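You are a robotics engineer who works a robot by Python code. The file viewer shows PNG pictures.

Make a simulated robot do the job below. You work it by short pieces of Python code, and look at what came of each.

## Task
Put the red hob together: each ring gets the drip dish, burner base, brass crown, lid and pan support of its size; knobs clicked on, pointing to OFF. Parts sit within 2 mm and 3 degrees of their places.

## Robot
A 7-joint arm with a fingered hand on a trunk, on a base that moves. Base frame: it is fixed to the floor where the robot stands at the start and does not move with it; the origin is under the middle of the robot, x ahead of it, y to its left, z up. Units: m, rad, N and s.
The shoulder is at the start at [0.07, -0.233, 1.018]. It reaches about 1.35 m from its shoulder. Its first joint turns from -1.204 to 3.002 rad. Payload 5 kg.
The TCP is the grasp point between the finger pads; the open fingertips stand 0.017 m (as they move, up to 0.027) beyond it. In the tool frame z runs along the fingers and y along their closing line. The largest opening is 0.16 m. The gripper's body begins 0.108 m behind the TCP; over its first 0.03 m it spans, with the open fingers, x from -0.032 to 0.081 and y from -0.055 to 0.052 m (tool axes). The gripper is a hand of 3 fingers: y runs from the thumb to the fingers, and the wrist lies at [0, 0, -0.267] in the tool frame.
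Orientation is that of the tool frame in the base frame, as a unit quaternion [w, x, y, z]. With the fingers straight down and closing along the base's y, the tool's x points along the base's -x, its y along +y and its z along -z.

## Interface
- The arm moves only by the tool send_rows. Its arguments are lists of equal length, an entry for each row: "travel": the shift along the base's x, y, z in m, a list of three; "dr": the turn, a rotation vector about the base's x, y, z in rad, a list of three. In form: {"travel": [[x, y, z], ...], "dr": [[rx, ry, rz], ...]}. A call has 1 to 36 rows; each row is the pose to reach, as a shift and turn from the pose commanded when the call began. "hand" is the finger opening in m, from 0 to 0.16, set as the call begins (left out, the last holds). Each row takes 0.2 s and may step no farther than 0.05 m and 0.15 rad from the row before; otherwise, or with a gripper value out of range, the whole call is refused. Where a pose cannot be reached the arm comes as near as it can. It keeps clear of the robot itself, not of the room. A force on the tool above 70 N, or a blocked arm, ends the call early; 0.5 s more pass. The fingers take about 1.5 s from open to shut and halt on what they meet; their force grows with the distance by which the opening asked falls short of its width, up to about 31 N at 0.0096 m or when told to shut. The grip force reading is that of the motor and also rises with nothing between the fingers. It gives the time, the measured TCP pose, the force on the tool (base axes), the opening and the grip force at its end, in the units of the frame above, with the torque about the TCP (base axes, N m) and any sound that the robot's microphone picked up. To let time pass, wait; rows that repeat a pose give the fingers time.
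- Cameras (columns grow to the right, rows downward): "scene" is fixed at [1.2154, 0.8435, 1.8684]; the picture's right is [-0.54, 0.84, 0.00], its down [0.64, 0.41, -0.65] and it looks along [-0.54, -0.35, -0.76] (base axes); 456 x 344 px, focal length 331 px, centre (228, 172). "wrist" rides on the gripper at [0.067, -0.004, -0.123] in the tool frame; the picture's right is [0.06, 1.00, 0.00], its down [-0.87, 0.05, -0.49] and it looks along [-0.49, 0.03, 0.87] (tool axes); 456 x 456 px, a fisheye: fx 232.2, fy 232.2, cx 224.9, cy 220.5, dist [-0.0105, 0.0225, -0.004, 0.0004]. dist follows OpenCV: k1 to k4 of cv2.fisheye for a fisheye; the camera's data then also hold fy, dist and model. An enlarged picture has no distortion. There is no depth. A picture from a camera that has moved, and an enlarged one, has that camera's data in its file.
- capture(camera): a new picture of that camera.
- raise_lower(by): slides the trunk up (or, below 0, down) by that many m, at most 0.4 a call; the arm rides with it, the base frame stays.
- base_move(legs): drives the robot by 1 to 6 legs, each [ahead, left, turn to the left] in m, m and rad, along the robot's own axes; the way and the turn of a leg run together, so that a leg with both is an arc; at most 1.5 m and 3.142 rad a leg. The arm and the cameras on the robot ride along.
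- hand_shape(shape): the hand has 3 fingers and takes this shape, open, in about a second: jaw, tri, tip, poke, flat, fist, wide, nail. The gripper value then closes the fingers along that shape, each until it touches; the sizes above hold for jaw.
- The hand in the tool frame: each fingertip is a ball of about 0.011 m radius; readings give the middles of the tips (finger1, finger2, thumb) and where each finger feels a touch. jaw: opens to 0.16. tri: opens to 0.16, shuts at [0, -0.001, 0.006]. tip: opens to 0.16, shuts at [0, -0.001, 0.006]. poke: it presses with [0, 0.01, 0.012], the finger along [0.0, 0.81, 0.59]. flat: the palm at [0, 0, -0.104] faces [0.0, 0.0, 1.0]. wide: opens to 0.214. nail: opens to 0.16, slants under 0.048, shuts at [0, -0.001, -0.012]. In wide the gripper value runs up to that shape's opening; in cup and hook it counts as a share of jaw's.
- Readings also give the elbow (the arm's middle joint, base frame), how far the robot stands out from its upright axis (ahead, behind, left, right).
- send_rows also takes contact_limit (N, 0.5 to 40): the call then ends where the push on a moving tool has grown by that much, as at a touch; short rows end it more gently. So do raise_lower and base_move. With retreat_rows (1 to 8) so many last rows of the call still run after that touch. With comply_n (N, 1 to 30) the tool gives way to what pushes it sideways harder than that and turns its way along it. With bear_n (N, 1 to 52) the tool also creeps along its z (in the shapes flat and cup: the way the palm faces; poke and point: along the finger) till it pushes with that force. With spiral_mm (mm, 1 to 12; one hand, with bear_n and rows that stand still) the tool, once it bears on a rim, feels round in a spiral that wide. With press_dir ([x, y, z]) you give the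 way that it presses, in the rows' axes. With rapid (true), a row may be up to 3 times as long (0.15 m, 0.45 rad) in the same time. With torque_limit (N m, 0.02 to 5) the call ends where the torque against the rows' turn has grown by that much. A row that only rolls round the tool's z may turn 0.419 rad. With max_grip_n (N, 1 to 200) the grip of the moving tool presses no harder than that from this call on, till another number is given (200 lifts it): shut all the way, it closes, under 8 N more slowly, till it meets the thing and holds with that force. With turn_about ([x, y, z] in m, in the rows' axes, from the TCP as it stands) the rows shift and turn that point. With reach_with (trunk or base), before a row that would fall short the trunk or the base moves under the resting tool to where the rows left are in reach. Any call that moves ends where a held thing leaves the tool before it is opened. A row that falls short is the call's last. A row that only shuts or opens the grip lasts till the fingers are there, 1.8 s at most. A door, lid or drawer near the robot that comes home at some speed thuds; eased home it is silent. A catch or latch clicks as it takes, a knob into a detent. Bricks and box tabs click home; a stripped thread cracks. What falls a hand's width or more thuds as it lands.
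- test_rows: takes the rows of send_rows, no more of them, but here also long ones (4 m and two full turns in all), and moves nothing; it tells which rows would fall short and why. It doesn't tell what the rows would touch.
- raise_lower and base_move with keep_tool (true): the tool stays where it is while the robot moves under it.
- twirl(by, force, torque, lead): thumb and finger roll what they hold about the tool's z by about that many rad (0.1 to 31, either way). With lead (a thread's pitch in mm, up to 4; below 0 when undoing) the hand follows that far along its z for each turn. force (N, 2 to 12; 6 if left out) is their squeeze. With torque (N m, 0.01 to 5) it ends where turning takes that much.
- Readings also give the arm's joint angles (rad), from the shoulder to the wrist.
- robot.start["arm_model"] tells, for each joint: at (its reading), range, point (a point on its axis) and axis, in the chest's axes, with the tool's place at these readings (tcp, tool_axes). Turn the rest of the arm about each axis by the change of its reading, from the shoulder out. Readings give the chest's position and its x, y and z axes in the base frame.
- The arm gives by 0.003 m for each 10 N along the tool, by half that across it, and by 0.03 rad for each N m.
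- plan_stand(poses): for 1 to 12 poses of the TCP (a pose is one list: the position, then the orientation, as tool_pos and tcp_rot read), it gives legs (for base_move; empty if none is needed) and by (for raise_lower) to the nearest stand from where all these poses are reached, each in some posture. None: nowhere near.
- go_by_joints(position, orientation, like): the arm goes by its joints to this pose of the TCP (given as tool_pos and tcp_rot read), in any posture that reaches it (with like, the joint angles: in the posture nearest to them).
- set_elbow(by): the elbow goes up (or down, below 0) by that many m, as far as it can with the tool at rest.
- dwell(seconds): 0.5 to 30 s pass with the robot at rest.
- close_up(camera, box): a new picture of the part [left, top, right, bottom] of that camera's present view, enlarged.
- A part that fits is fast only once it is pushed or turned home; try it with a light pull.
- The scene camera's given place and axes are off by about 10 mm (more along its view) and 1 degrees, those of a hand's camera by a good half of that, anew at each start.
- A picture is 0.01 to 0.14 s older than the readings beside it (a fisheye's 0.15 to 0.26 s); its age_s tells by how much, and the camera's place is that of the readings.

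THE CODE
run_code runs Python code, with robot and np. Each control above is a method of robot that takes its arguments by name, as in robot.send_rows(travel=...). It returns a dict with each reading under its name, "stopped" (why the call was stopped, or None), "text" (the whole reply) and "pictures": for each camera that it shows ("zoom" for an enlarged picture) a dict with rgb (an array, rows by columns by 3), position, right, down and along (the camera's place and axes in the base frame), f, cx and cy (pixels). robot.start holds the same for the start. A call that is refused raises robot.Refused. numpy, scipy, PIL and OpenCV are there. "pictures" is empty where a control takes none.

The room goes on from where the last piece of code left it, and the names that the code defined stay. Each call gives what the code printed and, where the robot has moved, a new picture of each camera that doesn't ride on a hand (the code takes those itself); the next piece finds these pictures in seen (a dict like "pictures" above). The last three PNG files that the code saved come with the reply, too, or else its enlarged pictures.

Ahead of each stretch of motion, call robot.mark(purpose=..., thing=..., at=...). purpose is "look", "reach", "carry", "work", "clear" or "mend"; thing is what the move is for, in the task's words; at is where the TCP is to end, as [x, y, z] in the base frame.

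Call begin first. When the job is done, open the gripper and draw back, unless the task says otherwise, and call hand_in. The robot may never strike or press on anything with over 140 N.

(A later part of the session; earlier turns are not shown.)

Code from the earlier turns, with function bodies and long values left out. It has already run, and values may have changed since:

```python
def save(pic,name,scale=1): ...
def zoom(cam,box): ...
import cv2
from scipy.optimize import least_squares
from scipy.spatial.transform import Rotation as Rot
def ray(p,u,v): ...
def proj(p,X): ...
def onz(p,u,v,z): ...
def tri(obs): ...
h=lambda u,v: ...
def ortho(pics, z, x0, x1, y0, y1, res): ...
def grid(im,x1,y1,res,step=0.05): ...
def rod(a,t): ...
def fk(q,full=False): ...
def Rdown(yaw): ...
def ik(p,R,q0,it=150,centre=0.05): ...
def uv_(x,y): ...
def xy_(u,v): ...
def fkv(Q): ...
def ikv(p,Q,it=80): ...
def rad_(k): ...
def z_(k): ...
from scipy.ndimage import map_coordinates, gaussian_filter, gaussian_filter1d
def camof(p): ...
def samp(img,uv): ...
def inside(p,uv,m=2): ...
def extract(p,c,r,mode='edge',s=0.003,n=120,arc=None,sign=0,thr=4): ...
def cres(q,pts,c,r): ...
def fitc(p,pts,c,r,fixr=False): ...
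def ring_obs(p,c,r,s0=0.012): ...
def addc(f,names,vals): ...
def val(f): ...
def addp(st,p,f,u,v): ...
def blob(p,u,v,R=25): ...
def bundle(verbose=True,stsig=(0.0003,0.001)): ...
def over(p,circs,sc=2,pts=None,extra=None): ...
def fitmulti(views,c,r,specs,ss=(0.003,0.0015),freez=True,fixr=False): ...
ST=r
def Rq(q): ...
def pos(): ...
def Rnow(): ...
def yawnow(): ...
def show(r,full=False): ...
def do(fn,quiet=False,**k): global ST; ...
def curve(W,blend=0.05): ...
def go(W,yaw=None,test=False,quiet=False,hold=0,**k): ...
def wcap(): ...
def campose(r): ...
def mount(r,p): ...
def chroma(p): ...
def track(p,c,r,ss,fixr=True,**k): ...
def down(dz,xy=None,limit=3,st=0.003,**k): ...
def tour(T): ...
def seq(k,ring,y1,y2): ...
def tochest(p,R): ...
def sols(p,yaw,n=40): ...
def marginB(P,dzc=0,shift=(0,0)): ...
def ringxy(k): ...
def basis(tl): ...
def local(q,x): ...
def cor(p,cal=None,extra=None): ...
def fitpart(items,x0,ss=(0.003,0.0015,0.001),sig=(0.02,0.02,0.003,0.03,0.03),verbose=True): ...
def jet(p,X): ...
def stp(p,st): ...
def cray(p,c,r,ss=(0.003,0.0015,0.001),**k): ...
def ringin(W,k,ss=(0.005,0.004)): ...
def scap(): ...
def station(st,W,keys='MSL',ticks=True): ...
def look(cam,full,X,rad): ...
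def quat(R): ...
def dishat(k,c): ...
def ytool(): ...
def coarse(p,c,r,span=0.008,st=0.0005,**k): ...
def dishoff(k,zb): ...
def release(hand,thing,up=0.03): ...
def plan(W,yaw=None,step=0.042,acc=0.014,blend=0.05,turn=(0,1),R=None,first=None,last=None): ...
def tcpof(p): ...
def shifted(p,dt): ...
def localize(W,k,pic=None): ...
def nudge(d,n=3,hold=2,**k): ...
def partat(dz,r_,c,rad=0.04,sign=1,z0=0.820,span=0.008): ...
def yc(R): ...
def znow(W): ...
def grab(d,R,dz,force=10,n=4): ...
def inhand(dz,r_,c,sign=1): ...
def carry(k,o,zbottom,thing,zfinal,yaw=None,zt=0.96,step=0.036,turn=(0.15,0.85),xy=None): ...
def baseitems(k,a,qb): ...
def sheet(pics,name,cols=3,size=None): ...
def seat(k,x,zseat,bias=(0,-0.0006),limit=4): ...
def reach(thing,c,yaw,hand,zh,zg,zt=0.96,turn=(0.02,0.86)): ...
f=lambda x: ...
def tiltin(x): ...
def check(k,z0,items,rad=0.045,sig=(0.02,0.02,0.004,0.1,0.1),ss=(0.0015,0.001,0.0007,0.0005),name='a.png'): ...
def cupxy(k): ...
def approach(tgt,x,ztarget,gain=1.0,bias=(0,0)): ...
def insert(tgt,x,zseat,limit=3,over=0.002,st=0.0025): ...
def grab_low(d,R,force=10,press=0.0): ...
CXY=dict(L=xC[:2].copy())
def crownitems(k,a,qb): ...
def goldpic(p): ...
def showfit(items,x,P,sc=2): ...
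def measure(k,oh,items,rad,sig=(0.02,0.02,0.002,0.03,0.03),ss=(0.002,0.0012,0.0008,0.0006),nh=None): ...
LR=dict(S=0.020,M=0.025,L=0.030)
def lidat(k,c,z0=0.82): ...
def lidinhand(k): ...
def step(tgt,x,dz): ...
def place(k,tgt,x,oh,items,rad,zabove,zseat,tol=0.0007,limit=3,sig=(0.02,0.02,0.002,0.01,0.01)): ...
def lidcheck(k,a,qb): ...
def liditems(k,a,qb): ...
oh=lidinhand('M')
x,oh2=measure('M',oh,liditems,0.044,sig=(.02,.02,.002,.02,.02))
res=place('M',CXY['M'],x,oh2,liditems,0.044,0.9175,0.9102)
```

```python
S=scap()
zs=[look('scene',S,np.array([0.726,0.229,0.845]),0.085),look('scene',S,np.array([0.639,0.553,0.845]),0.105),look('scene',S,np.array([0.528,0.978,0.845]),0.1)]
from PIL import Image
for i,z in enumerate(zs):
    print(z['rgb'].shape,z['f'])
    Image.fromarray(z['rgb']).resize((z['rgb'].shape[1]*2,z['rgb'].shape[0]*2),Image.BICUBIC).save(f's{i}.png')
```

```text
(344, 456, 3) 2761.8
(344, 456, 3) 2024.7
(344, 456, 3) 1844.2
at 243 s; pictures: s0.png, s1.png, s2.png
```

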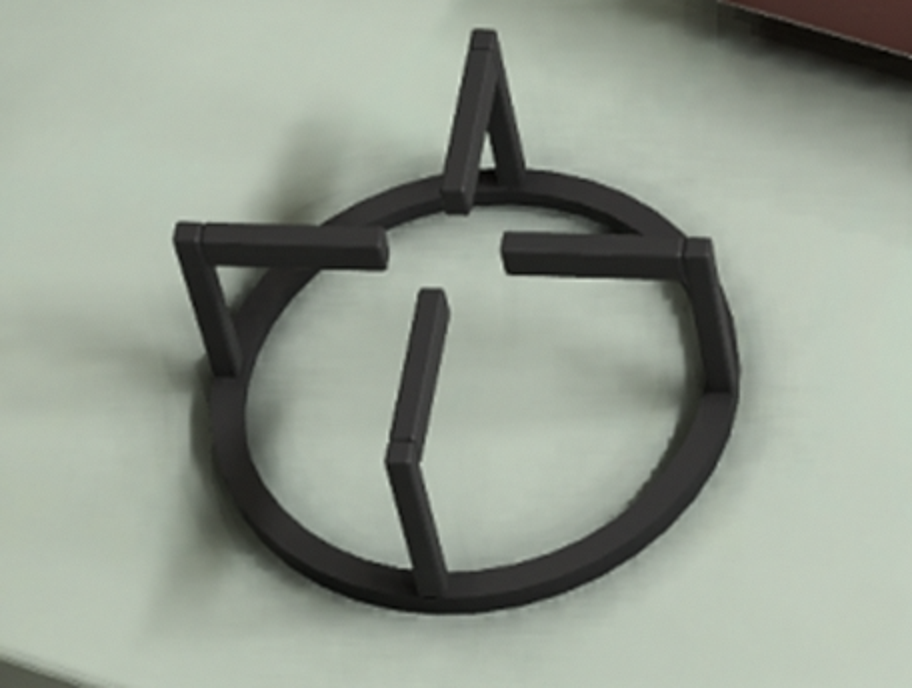

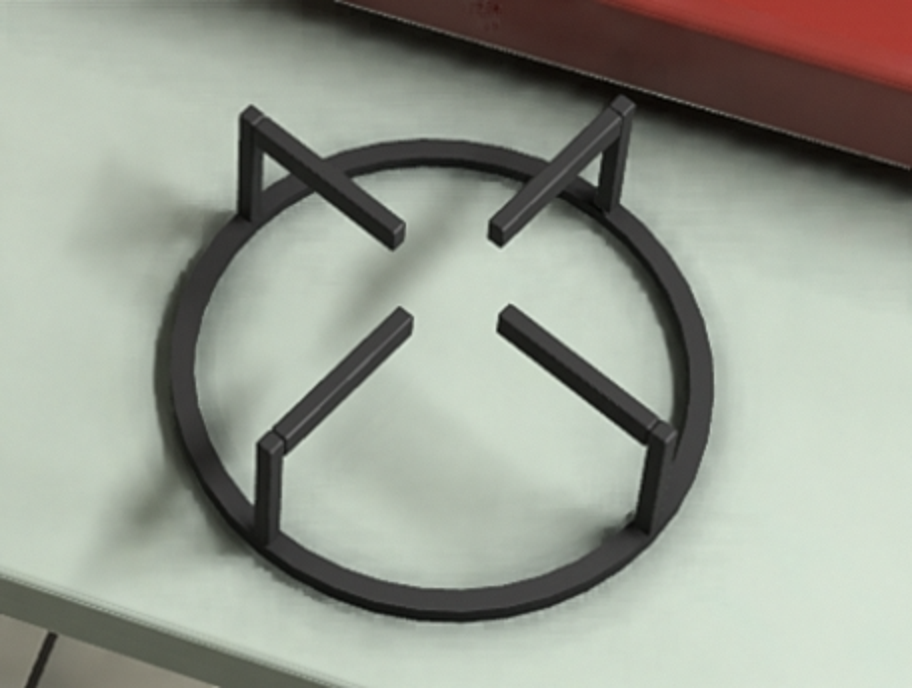

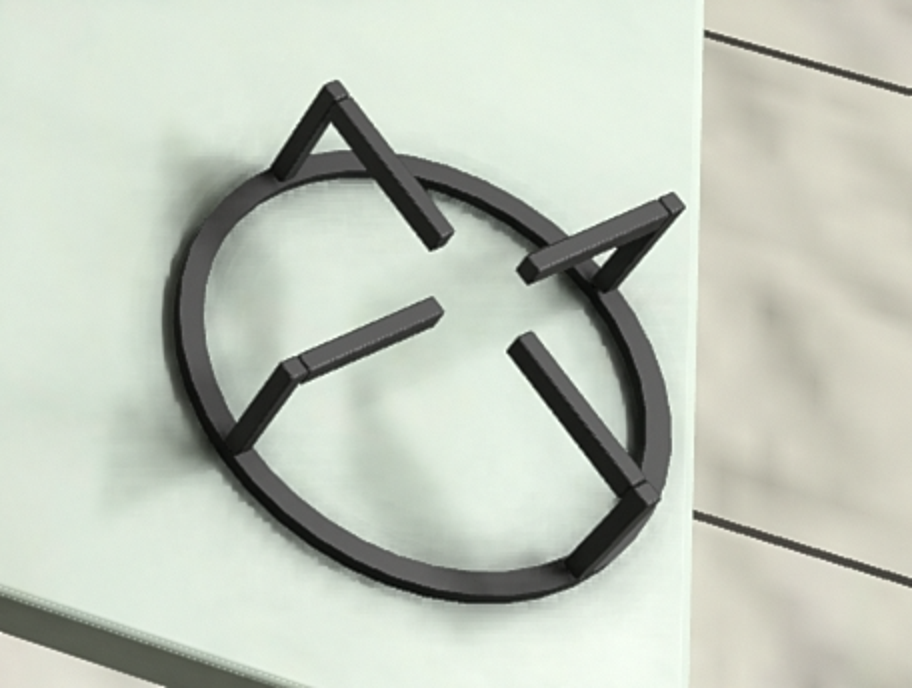

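```python
SD0=dict(Ro=0.060,Ri=0.053,hr=0.005,ru=0.0565,wu=0.006,H=0.059,wb=0.006,hb=0.008,rb=0.016)
def sboxes(D):
    B=[]
    for i in range(4):
        a=i*np.pi/2;Rz=Rot.from_euler('z',a).as_matrix()
        B.append((Rz,np.array([D['ru']-D['wu']/2,-D['wu']/2,D['hr']]),np.array([D['ru']+D['wu']/2,D['wu']/2,D['H']])))
        B.append((Rz,np.array([D['rb'],-D['wb']/2,D['H']-D['hb']]),np.array([D['ru']-D['wu']/2,D['wb']/2,D['H']])))
    return B
def shit(o,d,D):
    hit=np.zeros(len(d),bool)
    for Rz,lo,hi in sboxes(D):
        oo=o@Rz;dd=d@Rz
        with np.errstate(all='ignore'):
            t0=(lo-oo)/dd;t1=(hi-oo)/dd
        hit|=np.minimum(t0,t1).max(1)<np.maximum(t0,t1).min(1)
    for z in np.linspace(0,D['hr'],4):
        t=(z-o[2])/d[:,2];r=np.hypot(o[0]+t*d[:,0],o[1]+t*d[:,1]);hit|=(r>D['Ri'])&(r<D['Ro'])
    return hit
def sedges(D,n=120,m=12):
    P=[];T=[];K=[]
    a=np.linspace(0,2*np.pi,n,endpoint=False)
    for j,(r,z) in enumerate(((D['Ro'],0),(D['Ro'],D['hr']),(D['Ri'],0),(D['Ri'],D['hr']))):
        P.append(np.c_[r*np.cos(a),r*np.sin(a),np.full(n,z)]);T.append(np.c_[-np.sin(a),np.cos(a),np.zeros(n)]);K+=[j]*n
    for bi,(Rz,lo,hi) in enumerate(sboxes(D)):
        for ax in range(3):
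            o1,o2=[k for k in range(3) if k!=ax];mm=m if ax==(2 if bi%2==0 else 0) else 2
            f=(np.arange(mm)+0.5)/mm if mm>2 else np.array([0.35,0.65])
            for s1 in(lo,hi):
                for s2 in(lo,hi):
                    p=np.zeros((mm,3));p[:,ax]=lo[ax]+f*(hi[ax]-lo[ax]);p[:,o1]=s1[o1];p[:,o2]=s2[o2]
                    P.append(p@Rz.T);T.append(np.tile(Rz[:,ax],(mm,1)));K+=[4+bi]*mm
    return np.concatenate(P),np.concatenate(T),np.array(K)
def sR(x):  # part->base
    n=np.array([x[3],x[4],1.]);n/=np.linalg.norm(n);ax=np.cross([0,0,1],n);s=np.linalg.norm(ax)
    return Rot.from_rotvec(ax/max(s,1e-12)*np.arcsin(s)).as_matrix()@Rot.from_euler('z',x[5]).as_matrix()
def ssil(q,x,D,edges=sedges,hitf=shit):
    R=sR(x);P,T,K=edges(D);X=P@R.T+x[:3];uv=proj(q,X);t=proj(q,X+1e-4*T@R.T)-uv;t/=np.maximum(np.linalg.norm(t,axis=1,keepdims=True),1e-9);nn=np.c_[t[:,1],-t[:,0]]
    o=R.T@(q['position']-x[:3]);pm=q['f']/np.linalg.norm(X-q['position'],axis=1)*1e-3 # px per mm
    h=lambda s:hitf(o,ray(q,*(uv+nn*(s*pm)[:,None]).T)@R,D)
    a1,a2,b1,b2=h(0.15),h(1.5),h(-0.15),h(-1.5)
    out=np.where(b1&b2&~a1&~a2,1,np.where(a1&a2&~b1&~b2,-1,0));ok=(out!=0)&inside(q,uv,6)
    return np.where(ok)[0],uv[ok],nn[ok]*out[ok,None],pm[ok],K[ok]
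def sfind(q,uv,nn,pm,s,thr=6,dark=95):
    g=q.get('_g')
    if g is None: g=q['_g']=gaussian_filter(q['rgb'].astype(float).max(2) if q.get('usemax',True) else q['rgb'].astype(float).mean(2),0.7)
    t=np.linspace(-1,1,41);off=t[None,:]*(s*pm)[:,None];U=uv[:,None,:]+nn[:,None,:]*off[...,None];I=samp(g,U)
    G=np.gradient(I,axis=1)/(s*pm/20)[:,None];k=np.argmax(G,1);i=np.arange(len(k));kk=np.clip(k,1,39)
    den=G[i,kk-1]-2*G[i,kk]+G[i,kk+1];sub=np.where(den<0,0.5*(G[i,kk-1]-G[i,kk+1])/np.minimum(den,-1e-9),0)
    e=(kk+sub-20)/20*s*pm;pt=uv+nn*e[:,None]
    ok=(G[i,k]>thr)&(k>0)&(k<40)&(samp(g,pt-nn*2.0)<dark)
    return pt,ok
def sfit(pics,x0,D,free=(),ss=(3,2,1.2,0.8),sig=(.02,.02,.003,.03,.03,.3),thr=5,verbose=True,edges=sedges,hitf=shit,dark=95,use=None):
    x=np.array(x0,float);x0=x.copy();D=dict(D);D0=dict(D);Q=[dict(cor(p),fixed=True) for p in pics]
    for s in ss:
        M=[]
        for qi,q in enumerate(Q):
            idx,uv,nn,pm,K=ssil(q,x,D,edges,hitf);pt,ok=sfind(q,uv,nn,pm,s,thr,dark)
            if use is not None: ok&=use(qi,K)
            M.append((idx[ok],pt[ok],nn[ok],pm[ok],K[ok]))
        def f(v):
            DD=dict(D,**dict(zip(free,v[6:])));X=edges(DD)[0]@sR(v).T+v[:3]
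            return np.concatenate([((proj(q,X[m[0]])-m[1])*m[2]).sum(1) for q,m in zip(Q,M)]+[(v[:6]-x0)/np.array(sig),np.array([(DD[k]-D0[k])/0.003 for k in free])])
        so=least_squares(f,np.r_[x,[D[k] for k in free]],loss='cauchy',f_scale=0.5,x_scale=[1e-3]*3+[1e-2]*3+[1e-3]*len(free));x=so.x[:6];D.update(zip(free,so.x[6:]))
    r=so.fun;o=0;med=[]
    for m in M:med.append(round(float(np.median(np.abs(r[o:o+len(m[0])]))),2) if len(m[0]) else None);o+=len(m[0])
    if verbose:print('sfit',x[:3].round(4),'tilt',np.degrees(x[3:5]).round(2),'yaw',np.degrees(x[5]).round(2),'n',[len(m[0]) for m in M],'med',med,{k:round(D[k]*1e3,2) for k in free})
    return x,D,M
def sshow(p,x,D,m=None,sc=1.5,edges=sedges,hitf=shit):
    q=dict(cor(p),fixed=True);im=cv2.resize(p['rgb'],None,fx=sc,fy=sc,interpolation=cv2.INTER_CUBIC)
    for u,v in ssil(q,x,D,edges,hitf)[1]*sc-0.5:cv2.circle(im,(int(round(u*4)),int(round(v*4))),4,(0,255,255),-1,cv2.LINE_AA,2)
    if m is not None:
        for u,v in m[1]*sc-0.5:cv2.circle(im,(int(round(u*4)),int(round(v*4))),4,(255,0,255),-1,cv2.LINE_AA,2)
    return im
SX={};SDs={};ims=[]
for k,z,c,yw,dR in (('S',zs[0],(0.726,0.229),31,0),('L',zs[1],(0.639,0.553),-9.3,0.02),('M',zs[2],(0.528,0.978),-33,0.01)):
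    D=dict(SD0);D['Ro']+=dR;D['Ri']+=dR;D['ru']+=dR
    x,D,M=sfit([z],[*c,0.82,0,0,np.radians(yw)],D,ss=(6,4,3),sig=(.02,.02,1e-5,1e-4,1e-4,.3))
    x,D,M=sfit([z],x,D,free=tuple(SD0),ss=(2.5,1.5,1,0.8),sig=(.02,.02,1e-5,1e-4,1e-4,.3))
    SX[k]=x;SDs[k]=D;ims.append(sshow(z,x,D,M[0],1.3))
sheet(ims,'a.png',3)
```

```text
sfit [0.7252 0.2285 0.82  ] tilt [0. 0.] yaw 31.68 n [324] med [0.51] {}
sfit [0.725  0.2282 0.82  ] tilt [-0.  0.] yaw 31.64 n [322] med [0.26] {'Ro': 60.21, 'Ri': 53.26, 'hr': 6.27, 'ru': 57.05, 'wu': 5.49, 'H': 58.97, 'wb': 5.44, 'hb': 9.29, 'rb': 13.45}
sfit [0.6403 0.5526 0.82  ] tilt [0. 0.] yaw -9.36 n [340] med [0.47] {}
sfit [0.64   0.5524 0.82  ] tilt [0. 0.] yaw -9.38 n [349] med [0.22] {'Ro': 80.2, 'Ri': 73.15, 'hr': 5.79, 'ru': 77.09, 'wu': 5.39, 'H': 58.7, 'wb': 5.35, 'hb': 9.28, 'rb': 19.53}
sfit [0.5304 0.9785 0.82  ] tilt [0. 0.] yaw -33.7 n [270] med [0.46] {}
sfit [0.5302 0.9785 0.82  ] tilt [0. 0.] yaw -33.9 n [298] med [0.22] {'Ro': 70.23, 'Ri': 63.17, 'hr': 5.74, 'ru': 67.03, 'wu': 5.34, 'H': 58.65, 'wb': 5.44, 'hb': 8.94, 'rb': 16.59}
at 243 s; pictures: a.png
```

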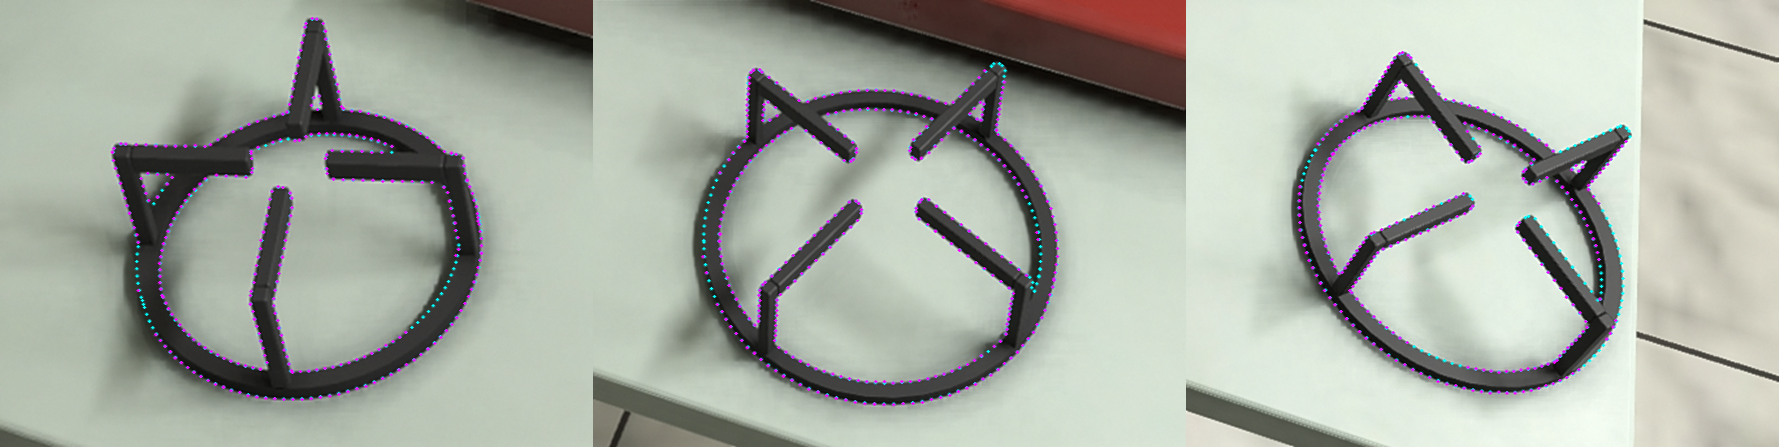

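```python
for k,dR,rb in (('S',0,0.0135),('M',0.01,0.0165),('L',0.02,0.0195)):
    SDs[k]=dict(Ro=0.0602+dR,Ri=0.0532+dR,hr=0.0059,ru=0.05705+dR,wu=0.0054,H=0.0588,wb=0.0054,hb=0.0092,rb=rb)
RG={'S':0.039,'M':0.045,'L':0.050}
def udir(a):return np.array([np.cos(a),np.sin(a)])
yw=SX['S'][5];c=SX['S'][:2]+RG['S']*udir(yw);print(c,pos())
go([[*pos()[:2],0.97],[*c,0.97],[*c,0.912],[*c,0.879]],yaw=np.degrees(yw),blend=0.02,test=True)
r=reach('small pan support',c,np.degrees(yw),0.03,0.912,0.8795,zt=0.965)
def supat(k,x0,rad=None,sig=(.02,.02,.002,.005,.005,.3),ss=(5,3,1.5,1.0),name='a.png'):
    W=wcap();p=look('wrist',W,np.r_[x0[:2],x0[2]+0.03],rad or SDs[k]['Ro']+0.012)
    x,D,M=sfit([p],x0,SDs[k],ss=ss,sig=sig);tp,Rp=tcpof(p);sheet([sshow(p,x,D,M[0],1.8),W['rgb']],name,2)
    return x,tp,Rp
x,tp,Rp=supat('S',SX['S'])
print('tcp pic',tp,'yaw pic',np.degrees(np.arctan2(-Rp[1,0],-Rp[0,0])),'grip point off',((x[:2]+RG['S']*udir(x[5])-tp[:2])*1e3).round(1))
```

```text
[0.75820421 0.24868327] [0.4794 0.2798 0.9598]
11 every row is in reach
fingertips at the last pose, as now bent (base frame): [[0.722, 0.277, 0.872], [0.747, 0.293, 0.872], [0.781, 0.208, 0.873]]
t: 246.0; tool_pos: [0.7568, 0.2468, 0.9102]; force: [-0.8, 0.8, 0.0]; torque: [0.03, 0.01, 0.0]; gripper_width: 0.0288; finger_force: 0.0; fingertips: [[0.0147, 0.0266, 0.0067], [-0.0145, 0.026, 0.0062], [-0.0004, -0.0262, 0.0049]]; joint angles: [1.499, 0.885, -2.032, 0.796, -1.15, 0.311, -0.084]; joints allow a turn about the tool's z of: [3.491, -3.142] | yaw 31.69 lean [ 0.5 -1.9]
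sfit [0.7256 0.23   0.8198] tilt [-0.18 -0.08] yaw 31.62 n [291] med [0.31] {}
tcp pic [0.75703517 0.24925336 0.91157676] yaw pic 31.62946091219728 grip point off [1.8 1.2]
at 246 s; pictures: scene, a.png
```

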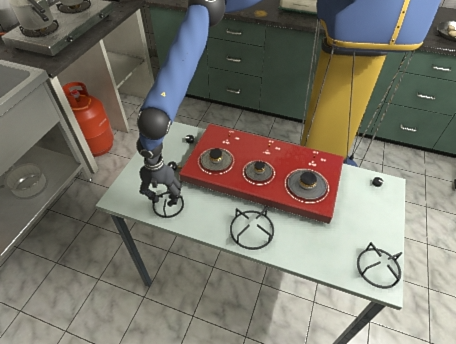

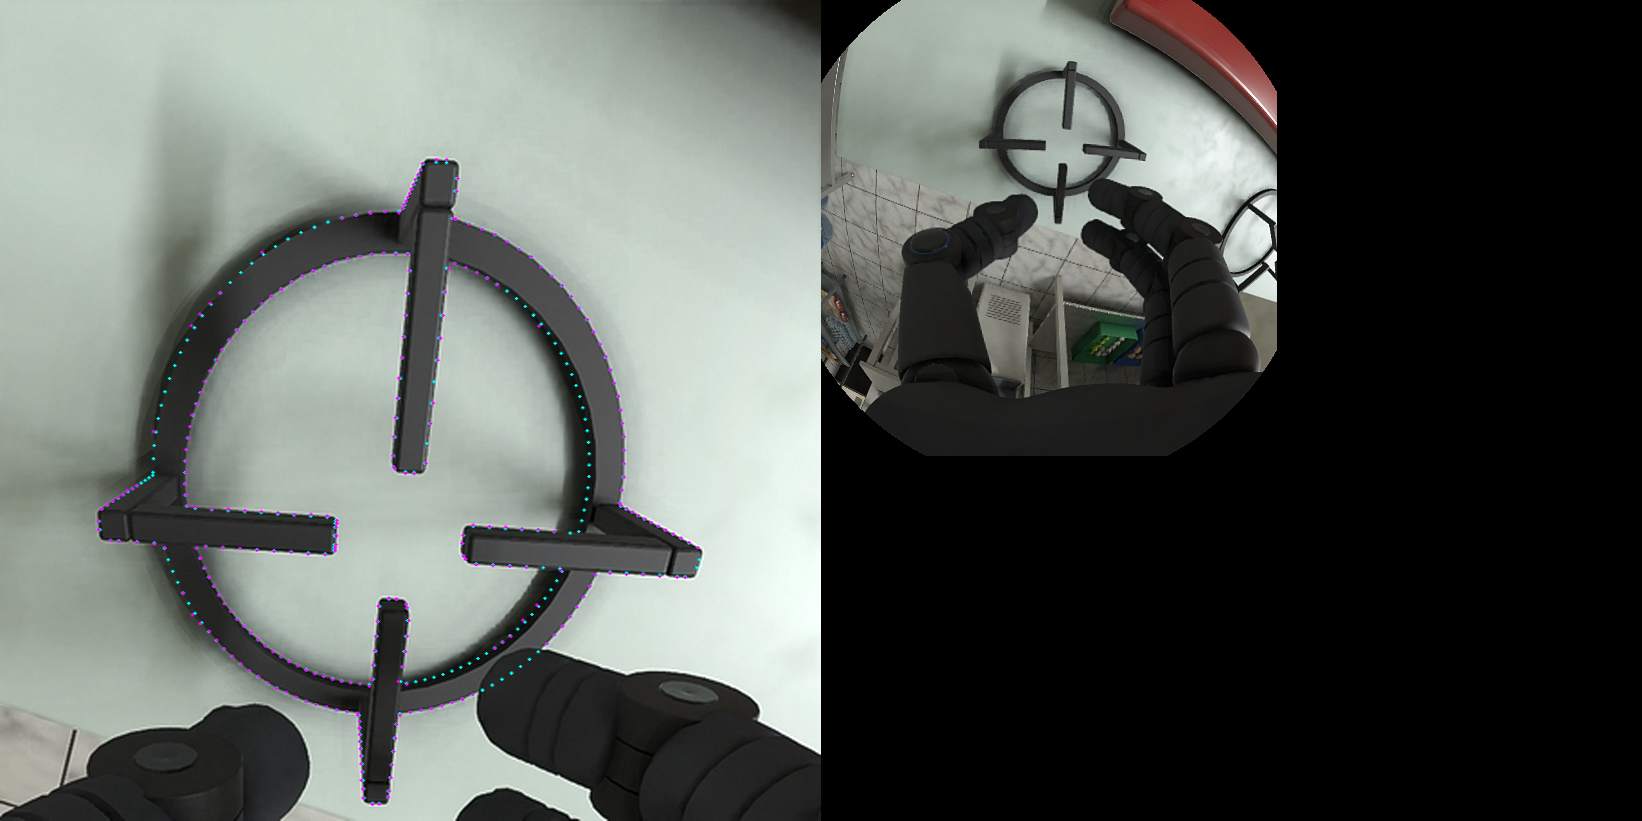

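```python
def supgrab(k,x,tp,force=28):
    d=x[:2]+RG[k]*udir(x[5])-tp[:2]+0.0003*ytool();dz=0.8802-(pos()[2]+tp[2])/2
    n=5;f=np.arange(1,n+1)/n;fz=0.4*f+0.6*f*f*(3-2*f);fx=np.minimum(1,f*2)
    do('send_rows',quiet=True,travel=np.c_[fx*d[0],fx*d[1],fz*dz].round(5).tolist(),dr=[[0,0,0]]*n)
    print('at',pos(),ST['force'],ST.get('touch'))
    return do('send_rows',travel=[[0,0,0]]*3,dr=[[0,0,0]]*3,hand=0.0,max_grip_n=force)
r=supgrab('S',x,tp)
x,tp,Rp=supat('S',x,ss=(3,1.5,1.0))
print('tcp pic',tp,'in hand',(Rp.T@(x[:3]-tp)*1e3).round(1))
```

```text
at [0.7595 0.2498 0.8802] [-0.3, 0.8, 0.2] None
t: 249.3; tool_pos: [0.7593, 0.2498, 0.8798]; force: [-0.1, 0.8, 0.0]; mean force: [-0.27, 0.16, 0.08]; torque: [0.01, 0.03, -0.03]; gripper_width: 0.0013; finger_force: 27.9; fingertips: [[0.0151, 0.0101, 0.0059], [-0.0154, 0.01, 0.0067], [-0.0004, -0.0122, 0.0038]]; touch: [[0.0147, 0.0032, 0.0061], [-0.0146, 0.0023, 0.0061], [0.0, -0.0029, 0.0043]]; joint angles: [1.447, 0.853, -2.025, 0.733, -1.115, 0.332, -0.094]; joints allow a turn about the tool's z of: [3.491, -3.142] | yaw 31.69 lean [ 2.5 -1.4]
sfit [0.7259 0.2266 0.8202] tilt [-0.42  0.01] yaw 30.98 n [250] med [0.28] {}
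tcp pic [0.7599765  0.24912743 0.87977676] in hand [41.  -1.4 59.4]
at 249 s; pictures: scene, a.png
```

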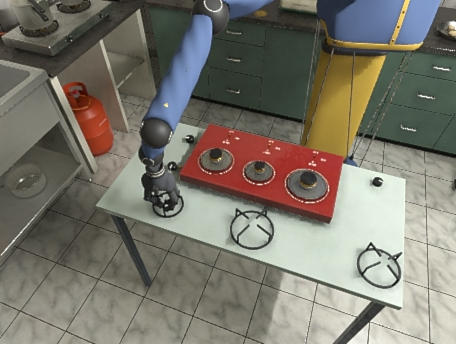

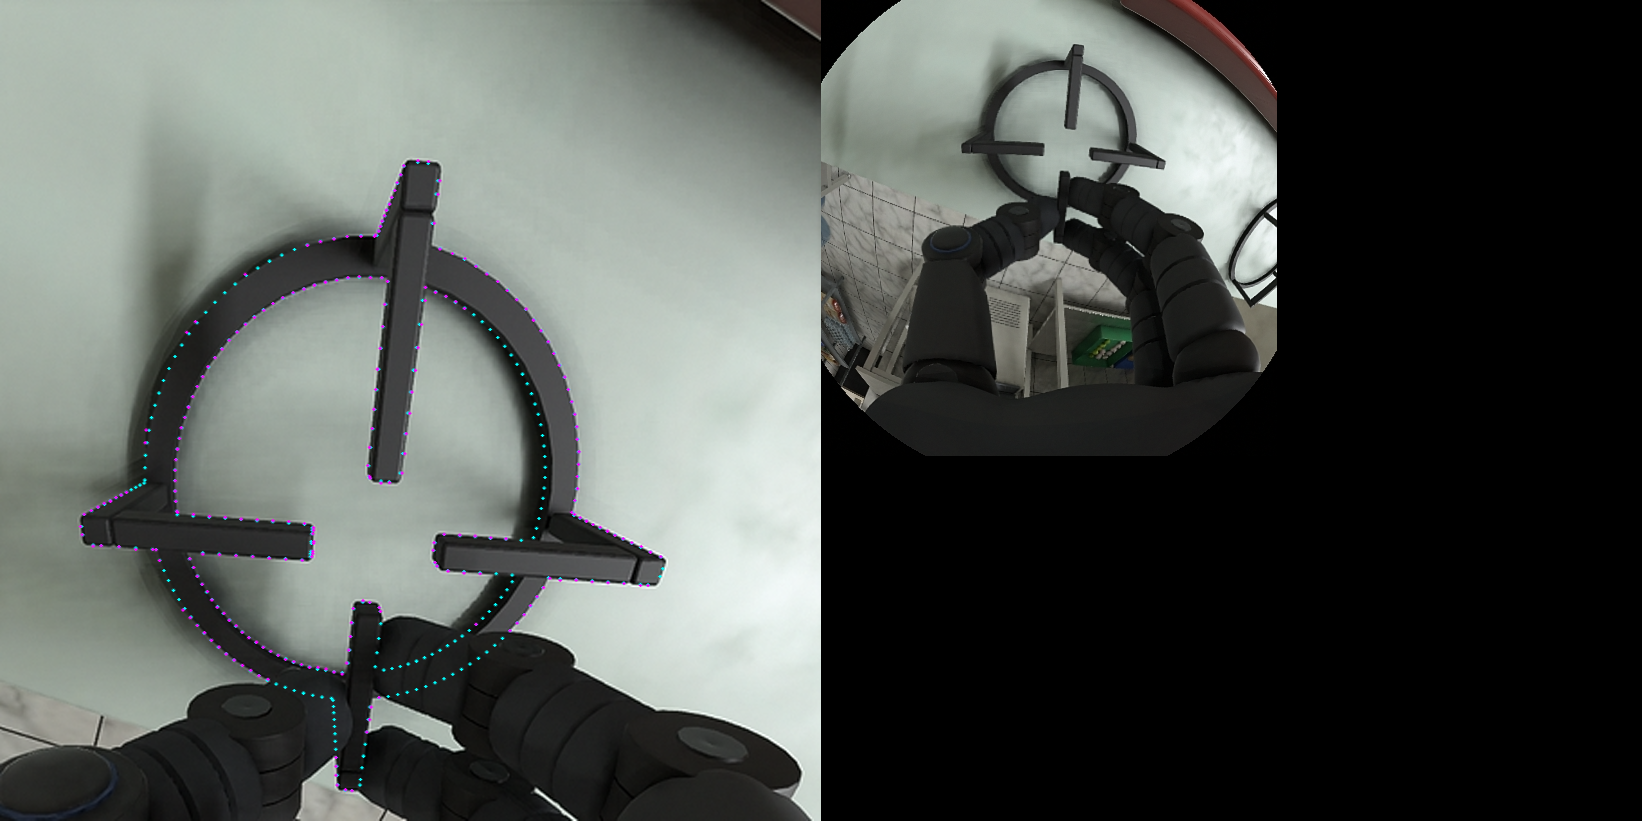

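```python
HOB=np.radians(14.2)
def toolpose(x,tp,Rp):return Rp.T@(x[:3]-tp),Rp.T@sR(x)
def fromR(X,R):
    n=R[:,2];x=np.r_[X,n[0]/n[2],n[1]/n[2],0];Rz=sR(x).T@R;x[5]=np.arctan2(Rz[1,0],Rz[0,0]);return x
def supinhand(k,H,name='a.png',ss=(3,1.5,1.0)):
    W=wcap();tp,Rp=tcpof(W);x0=fromR(tp+Rp@H[0],Rp@H[1])
    x,tp,Rp=supat(k,x0,sig=(.005,.005,.003,.1,.1,.1),ss=ss,name=name);H=toolpose(x,tp,Rp)
    print('in hand',(H[0]*1e3).round(1),'rot',np.degrees(Rot.from_matrix(np.diag([-1.,1,-1])@H[1]).as_rotvec()).round(2));return H,x
H0=toolpose(x,tp,Rp);print(np.degrees(Rot.from_matrix(np.diag([-1.,1,-1])@H0[1]).as_rotvec()).round(2))
t=ringxy('S')+0.041*udir(HOB)
robot.mark(purpose='carry',thing='small pan support',at=[*t,0.939])
r=nudge([0,0,0.02],n=4,hold=1)
H,x=supinhand('S',H0)
```

```text
[-0.31 -0.2  -0.57]
t: 251.1; tool_pos: [0.759, 0.2492, 0.8993]; force: [-0.1, 0.4, -2.2]; torque: [0.06, -0.07, 0.01]; gripper_width: 0.0018; finger_force: 28.2; fingertips: [[0.0152, 0.0107, 0.0064], [-0.0154, 0.01, 0.0067], [-0.0004, -0.0122, 0.0038]]; touch: [[0.0149, 0.0028, 0.0058], [-0.0153, 0.0022, 0.0063], [-0.0005, -0.003, 0.0054]]; joint angles: [1.478, 0.871, -2.023, 0.766, -1.145, 0.314, -0.094]; joints allow a turn about the tool's z of: [3.491, -3.142] | yaw 31.69 lean [-1.4 -2.5]
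sfit [0.728  0.2254 0.8395] tilt [-3.32  1.14] yaw 30.6 n [306] med [0.28] {}
in hand [39.2 -3.2 60.9] rot [-2.62 -2.18 -1.05]
at 251 s; pictures: scene, a.png
```

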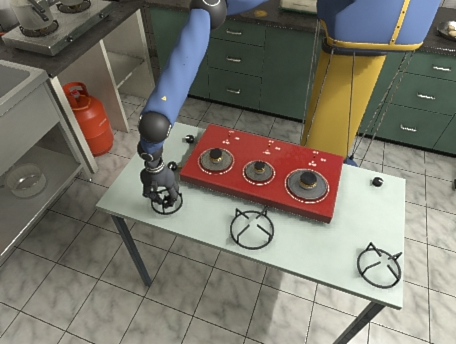

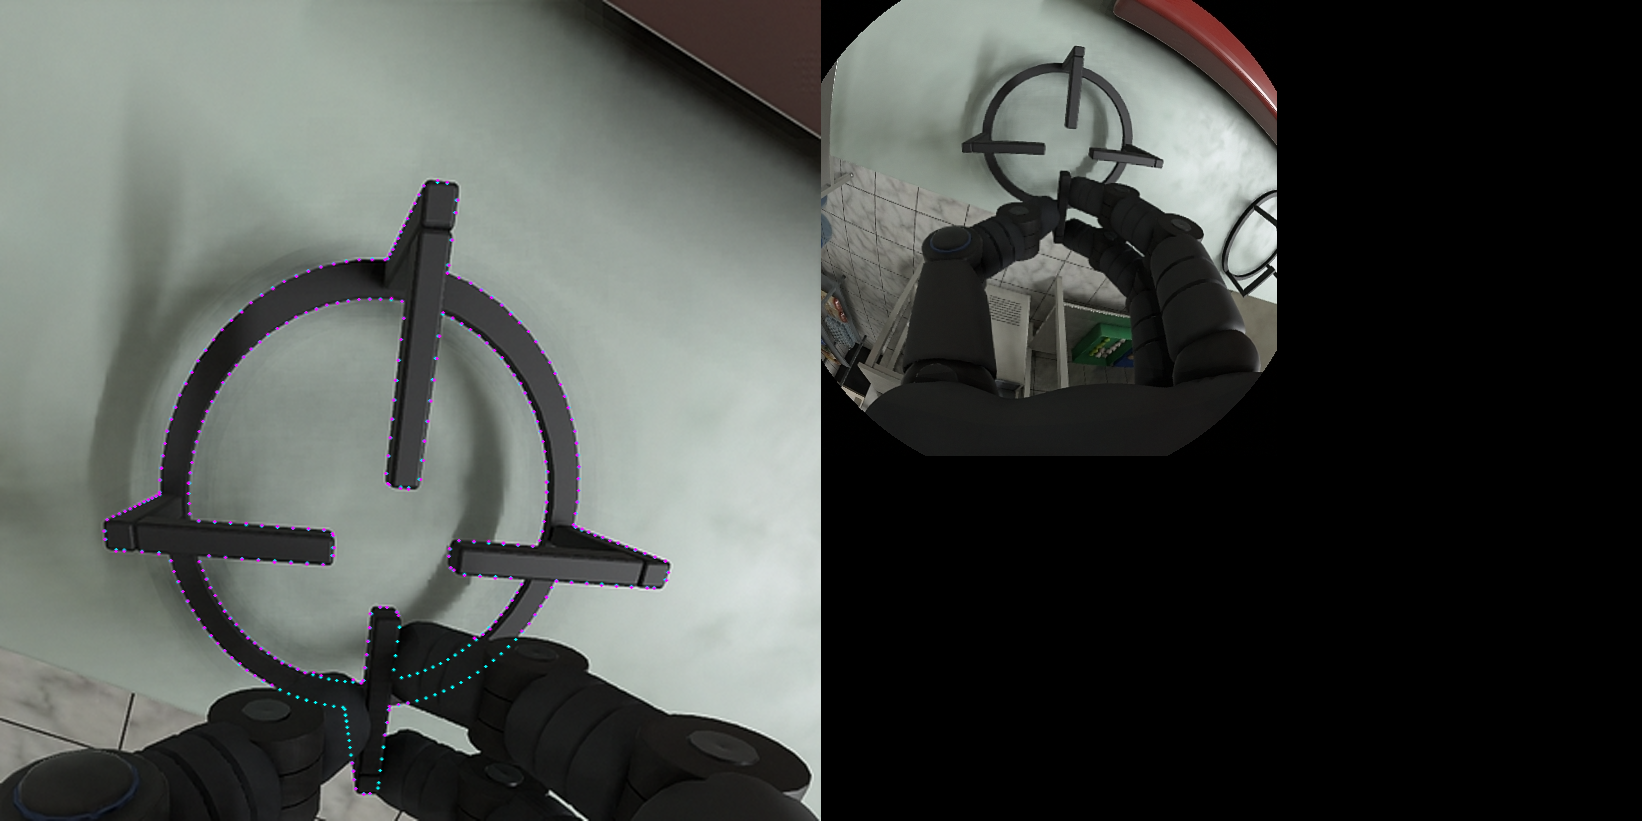

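```python
import time
H,x=supinhand('S',H)
time.sleep(1.5)
H,x=supinhand('S',H)
```

```text
sfit [0.728  0.2255 0.8395] tilt [-3.32  1.11] yaw 30.6 n [302] med [0.29] {}
in hand [39.1 -3.2 60.8] rot [-2.59 -2.2  -1.05]
sfit [0.728  0.2255 0.8395] tilt [-3.28  1.09] yaw 30.63 n [303] med [0.28] {}
in hand [39.1 -3.2 60.8] rot [-2.56 -2.18 -1.02]
at 251 s; pictures: a.png
```

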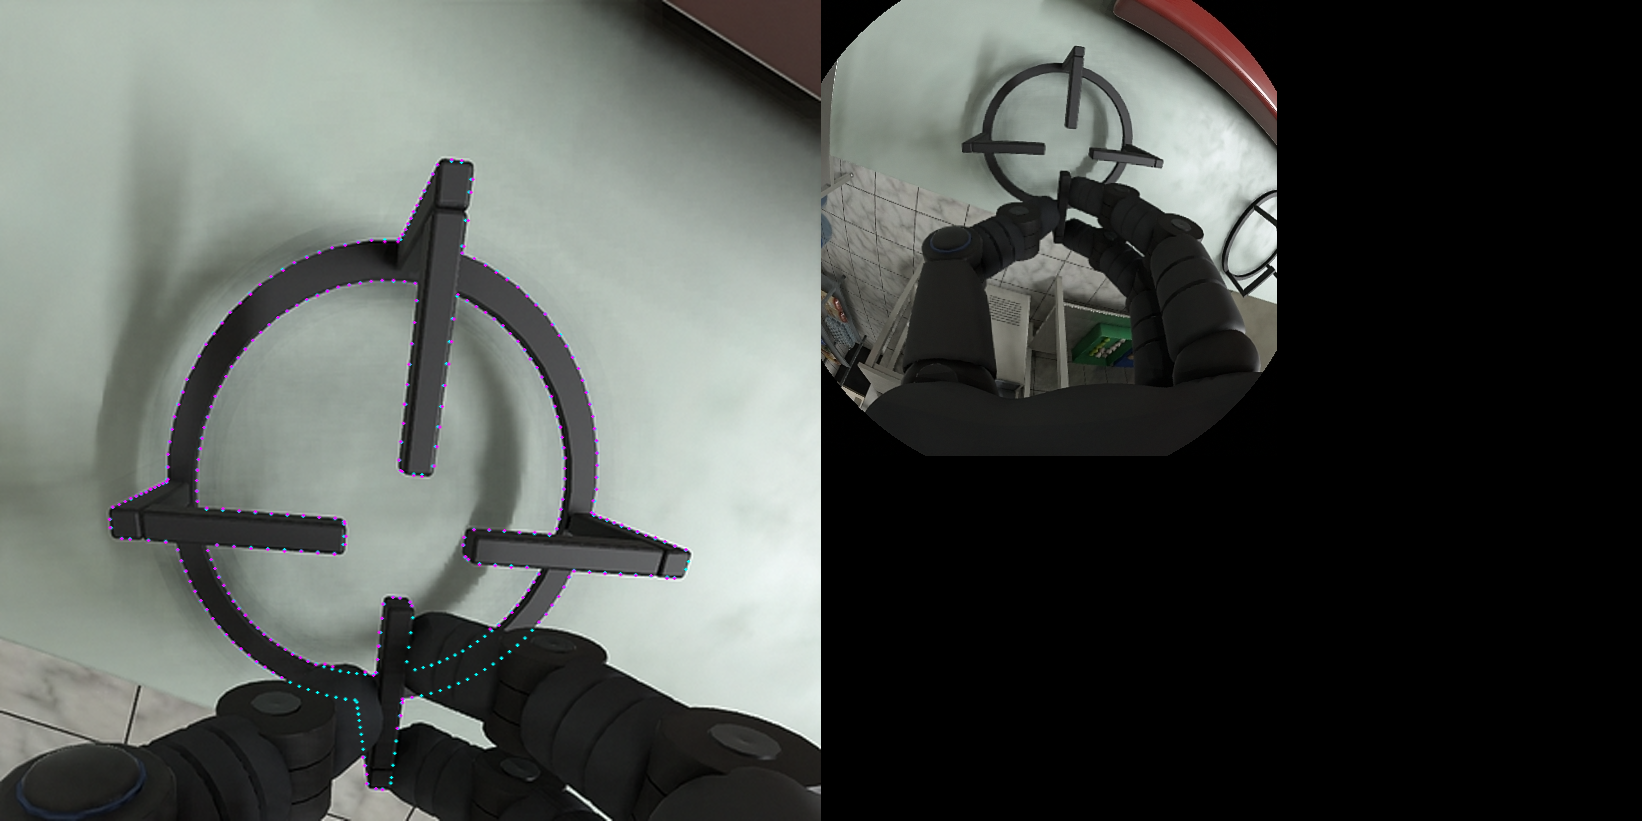

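```python
def supcarry(k,H,zb=0.898,zcar=0.940,yaw=None,step=0.032,xy=None,via=(),test=False):
    Rt=Rot.from_euler('z',HOB if yaw is None else yaw).as_matrix()@H[1].T;o=Rt@H[0];p=pos();t=(ringxy(k) if xy is None else xy)-o[:2];zt=zcar-o[2]
    if not test:robot.mark(purpose='carry',thing={'S':'small','M':'medium','L':'large'}[k]+' pan support',at=[*t,0.8795-o[2]])
    return go([[p[0],p[1],zt],*[[*v,zt] for v in via],[*t,zt],[*t,zb-o[2]]],R=Rt,blend=[0.04]+[0.08]*len(via)+[0.025],first=0.006,last=0.004,step=step,acc=0.008,turn=(0.1,0.8),hold=2,test=test)
supcarry('S',H,test=True)
r=supcarry('S',H)
W=wcap();S=scap();tp,Rp=tcpof(W);x0=fromR(tp+Rp@H[0],Rp@H[1]);print(x0)
b=look('wrist',W,x0[:3]+[0,0,0.01],0.07);a=look('scene',S,x0[:3]+[0,0,0.015],0.08)
sheet([sshow(b,x0,SDs['S'],None,1.9),sshow(a,x0,SDs['S'],None,1.9)],'a.png',2)
```

```text
21 every row is in reach
fingertips at the last pose, as now bent (base frame): [[0.457, 0.474, 0.953], [0.486, 0.481, 0.952], [0.478, 0.455, 0.954]]
t: 256.2; tool_pos: [0.4747, 0.4666, 0.9593]; force: [0.6, 0.7, -1.6]; mean force: [0.4, -0.1, -2.37]; torque: [0.0, -0.11, 0.0]; gripper_width: 0.0016; finger_force: 28.5; fingertips: [[0.0152, 0.0107, 0.0064], [-0.0154, 0.01, 0.0067], [-0.0004, -0.0122, 0.0038]]; touch: [[0.0152, 0.0031, 0.0061], [-0.0152, 0.0016, 0.0059], [-0.0007, -0.0021, 0.0053]]; joint angles: [1.6, 1.063, -1.915, 1.789, -1.244, 0.0, 0.927]; joints allow a turn about the tool's z of: [2.094, -4.014] | yaw 15.23 lean [-52.8  33.2]
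[ 0.43495975  0.45486376  0.89897697  0.00331337 -0.00245613  0.24579252]
at 256 s; pictures: scene, a.png
```

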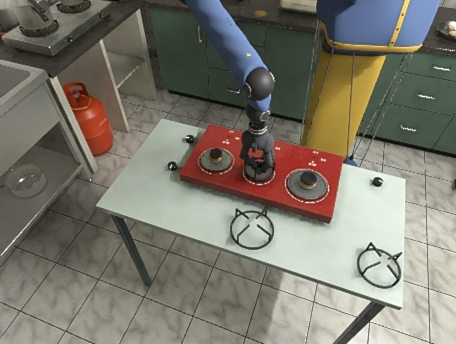

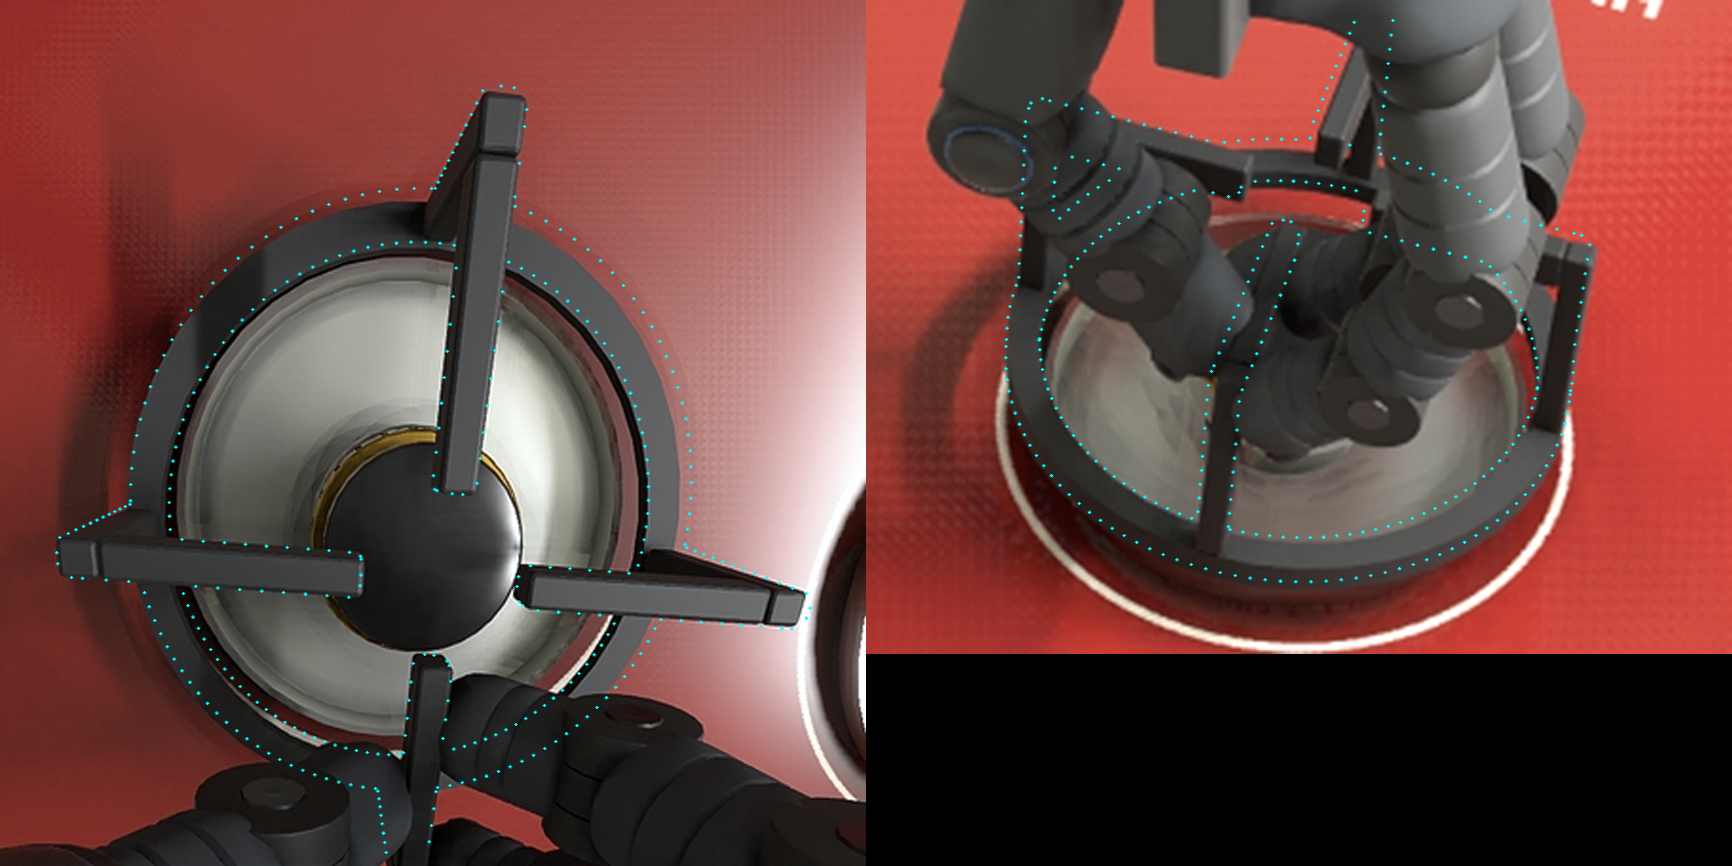

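```python
def prep(p):
    q=dict(cor(p),fixed=True);I=p['rgb'].astype(float);q['_g']=gaussian_filter(I.max(2)+np.clip(I[...,0]-I[...,1],0,None),0.7);return q
def supmeas(k,H,ss=(4,2.5,1.5,1.0),name='a.png'):
    W=wcap();S=scap();tp,Rp=tcpof(W);x0=fromR(tp+Rp@H[0],Rp@H[1]);D=SDs[k]
    b=look('wrist',W,x0[:3]+[0,0,0.01],D['Ro']+0.01);a=look('scene',S,x0[:3]+[0,0,0.01],D['Ro']+0.014)
    xw,_,Mw=sfit([prep(b)],x0,D,ss=ss,sig=(.006,.006,.003,.1,.1,.1),dark=115)
    H=toolpose(xw,tp,Rp);print('in hand',(H[0]*1e3).round(1),'rot',np.degrees(Rot.from_matrix(np.diag([-1.,1,-1])@H[1]).as_rotvec()).round(2))
    xs,_,Ms=sfit([prep(a)],xw,D,ss=(2.5,1.5,1.0),sig=(.005,.005,.001,.01,.01,.01),dark=125)
    ims=[sshow(b,xw,D,Mw[0],1.9),sshow(a,xs,D,Ms[0],1.9)];sheet(ims,name,2)
    return H,xw,xs,W,a,b
H,xw,xs,W,a,b=supmeas('S',H)
print(ringxy('S'), CXY)
```

```text
sfit [0.4367 0.4543 0.8977] tilt [-1.59  0.52] yaw 14.05 n [262] med [0.41] {}
in hand [37.6 -4.2 62. ] rot [-3.64 -3.73 -1.04]
sfit [0.4356 0.4552 0.8978] tilt [-1.16  0.85] yaw 14.13 n [211] med [0.48] {}
[0.43506636 0.45571598] {'L': array([0.38985122, 0.64014002]), 'M': array([0.4784156 , 0.28044098]), 'S': array([0.43518329, 0.45563032])}
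at 256 s; pictures: a.png
```

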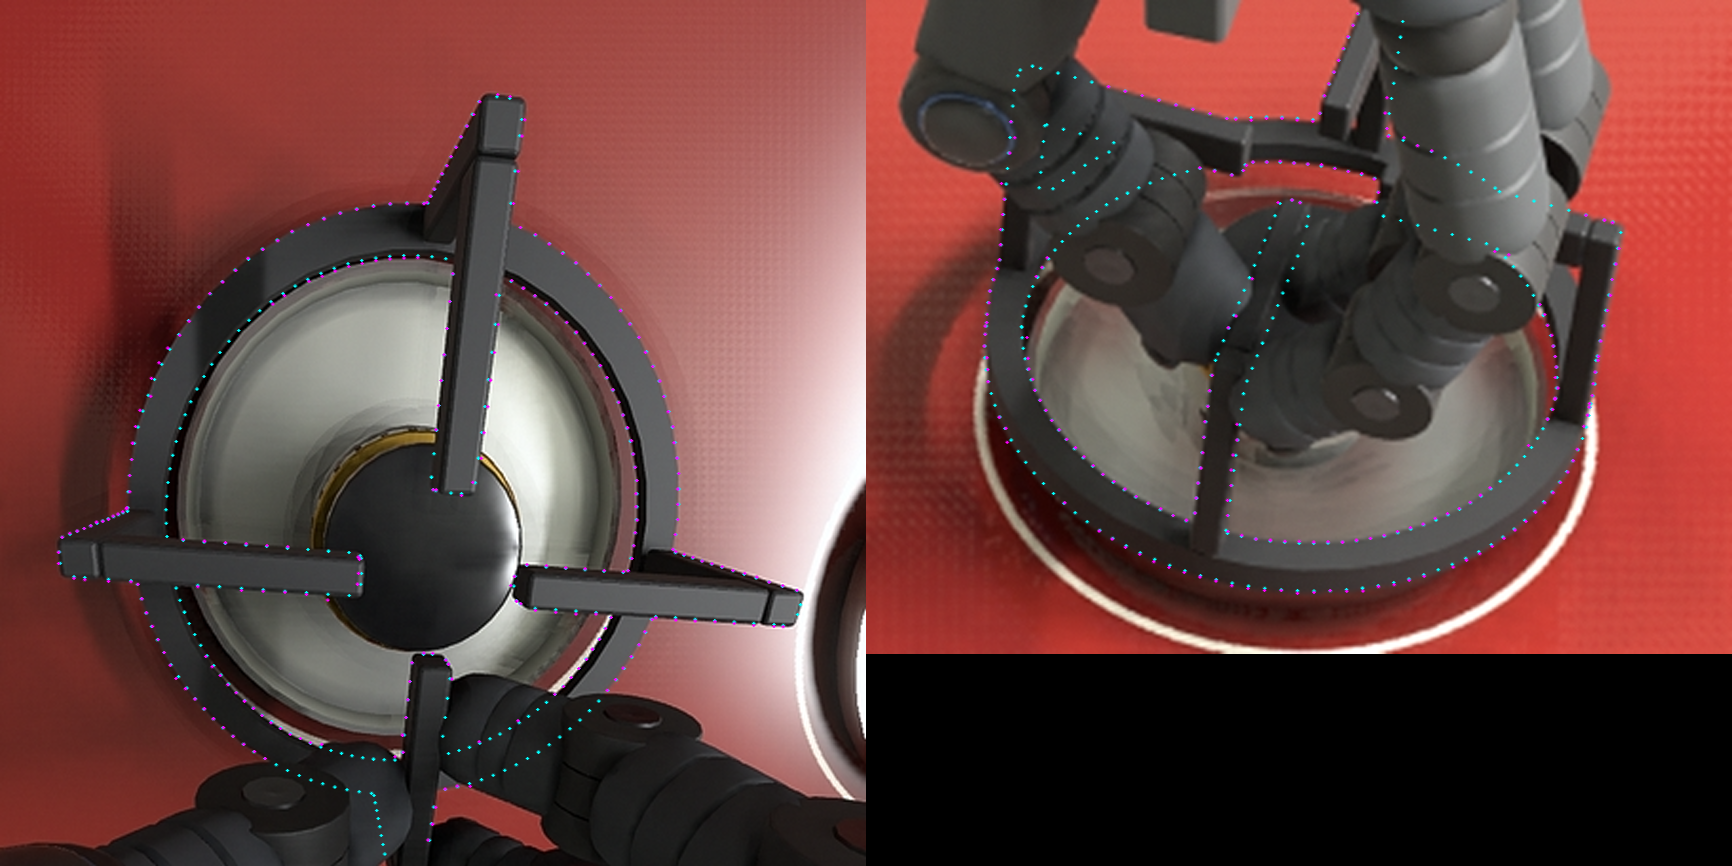

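```python
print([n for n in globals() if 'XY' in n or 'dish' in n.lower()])
def dishrel(k,b,arcs=None):
    R_={'S':0.052,'M':0.062,'L':0.072}[k];q=dict(cor(b),fixed=True);I=b['rgb'].astype(float)
    red=np.clip((I[...,0]-I[...,1])/(I[...,0]+I[...,1]+25),0,1)*400
    q['rgb']=np.repeat(red[...,None],3,2)
    c=np.r_[ringxy(k),0.890]
    for s in(0.003,0.002,0.0012):
        pts=extract(q,c,R_,s=s,n=240,sign=1,thr=8)
        so=least_squares(lambda v:cres(q,pts,[*v,0.890],R_),c[:2],loss='cauchy',f_scale=0.5,x_scale=1e-3);c[:2]=so.x
    e=np.abs(so.fun);print('dish',c.round(4),len(pts),(e<0.6).sum(),np.median(e).round(2))
    return c,over(b,[(c,R_)],1.9,pts[e<0.8])
c,im=dishrel('S',b)
q=dict(cor(b),fixed=True)
xl,P=fitpart([(q,0.012,LR['S']-0.0003,dict(arc=('far',75),sign=1,thr=2.5)),(q,0.005,LR['S'],dict(arc=('near',70),sign=1,thr=2.5))],[*ringxy('S'),0.9102,0,0],sig=(.02,.02,1e-4,1e-3,1e-3))
sheet([im],'a.png',1)
```

```text
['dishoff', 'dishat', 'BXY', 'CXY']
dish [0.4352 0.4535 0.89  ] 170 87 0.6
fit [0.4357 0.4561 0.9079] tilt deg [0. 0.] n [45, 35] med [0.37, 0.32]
at 256 s; pictures: a.png
```

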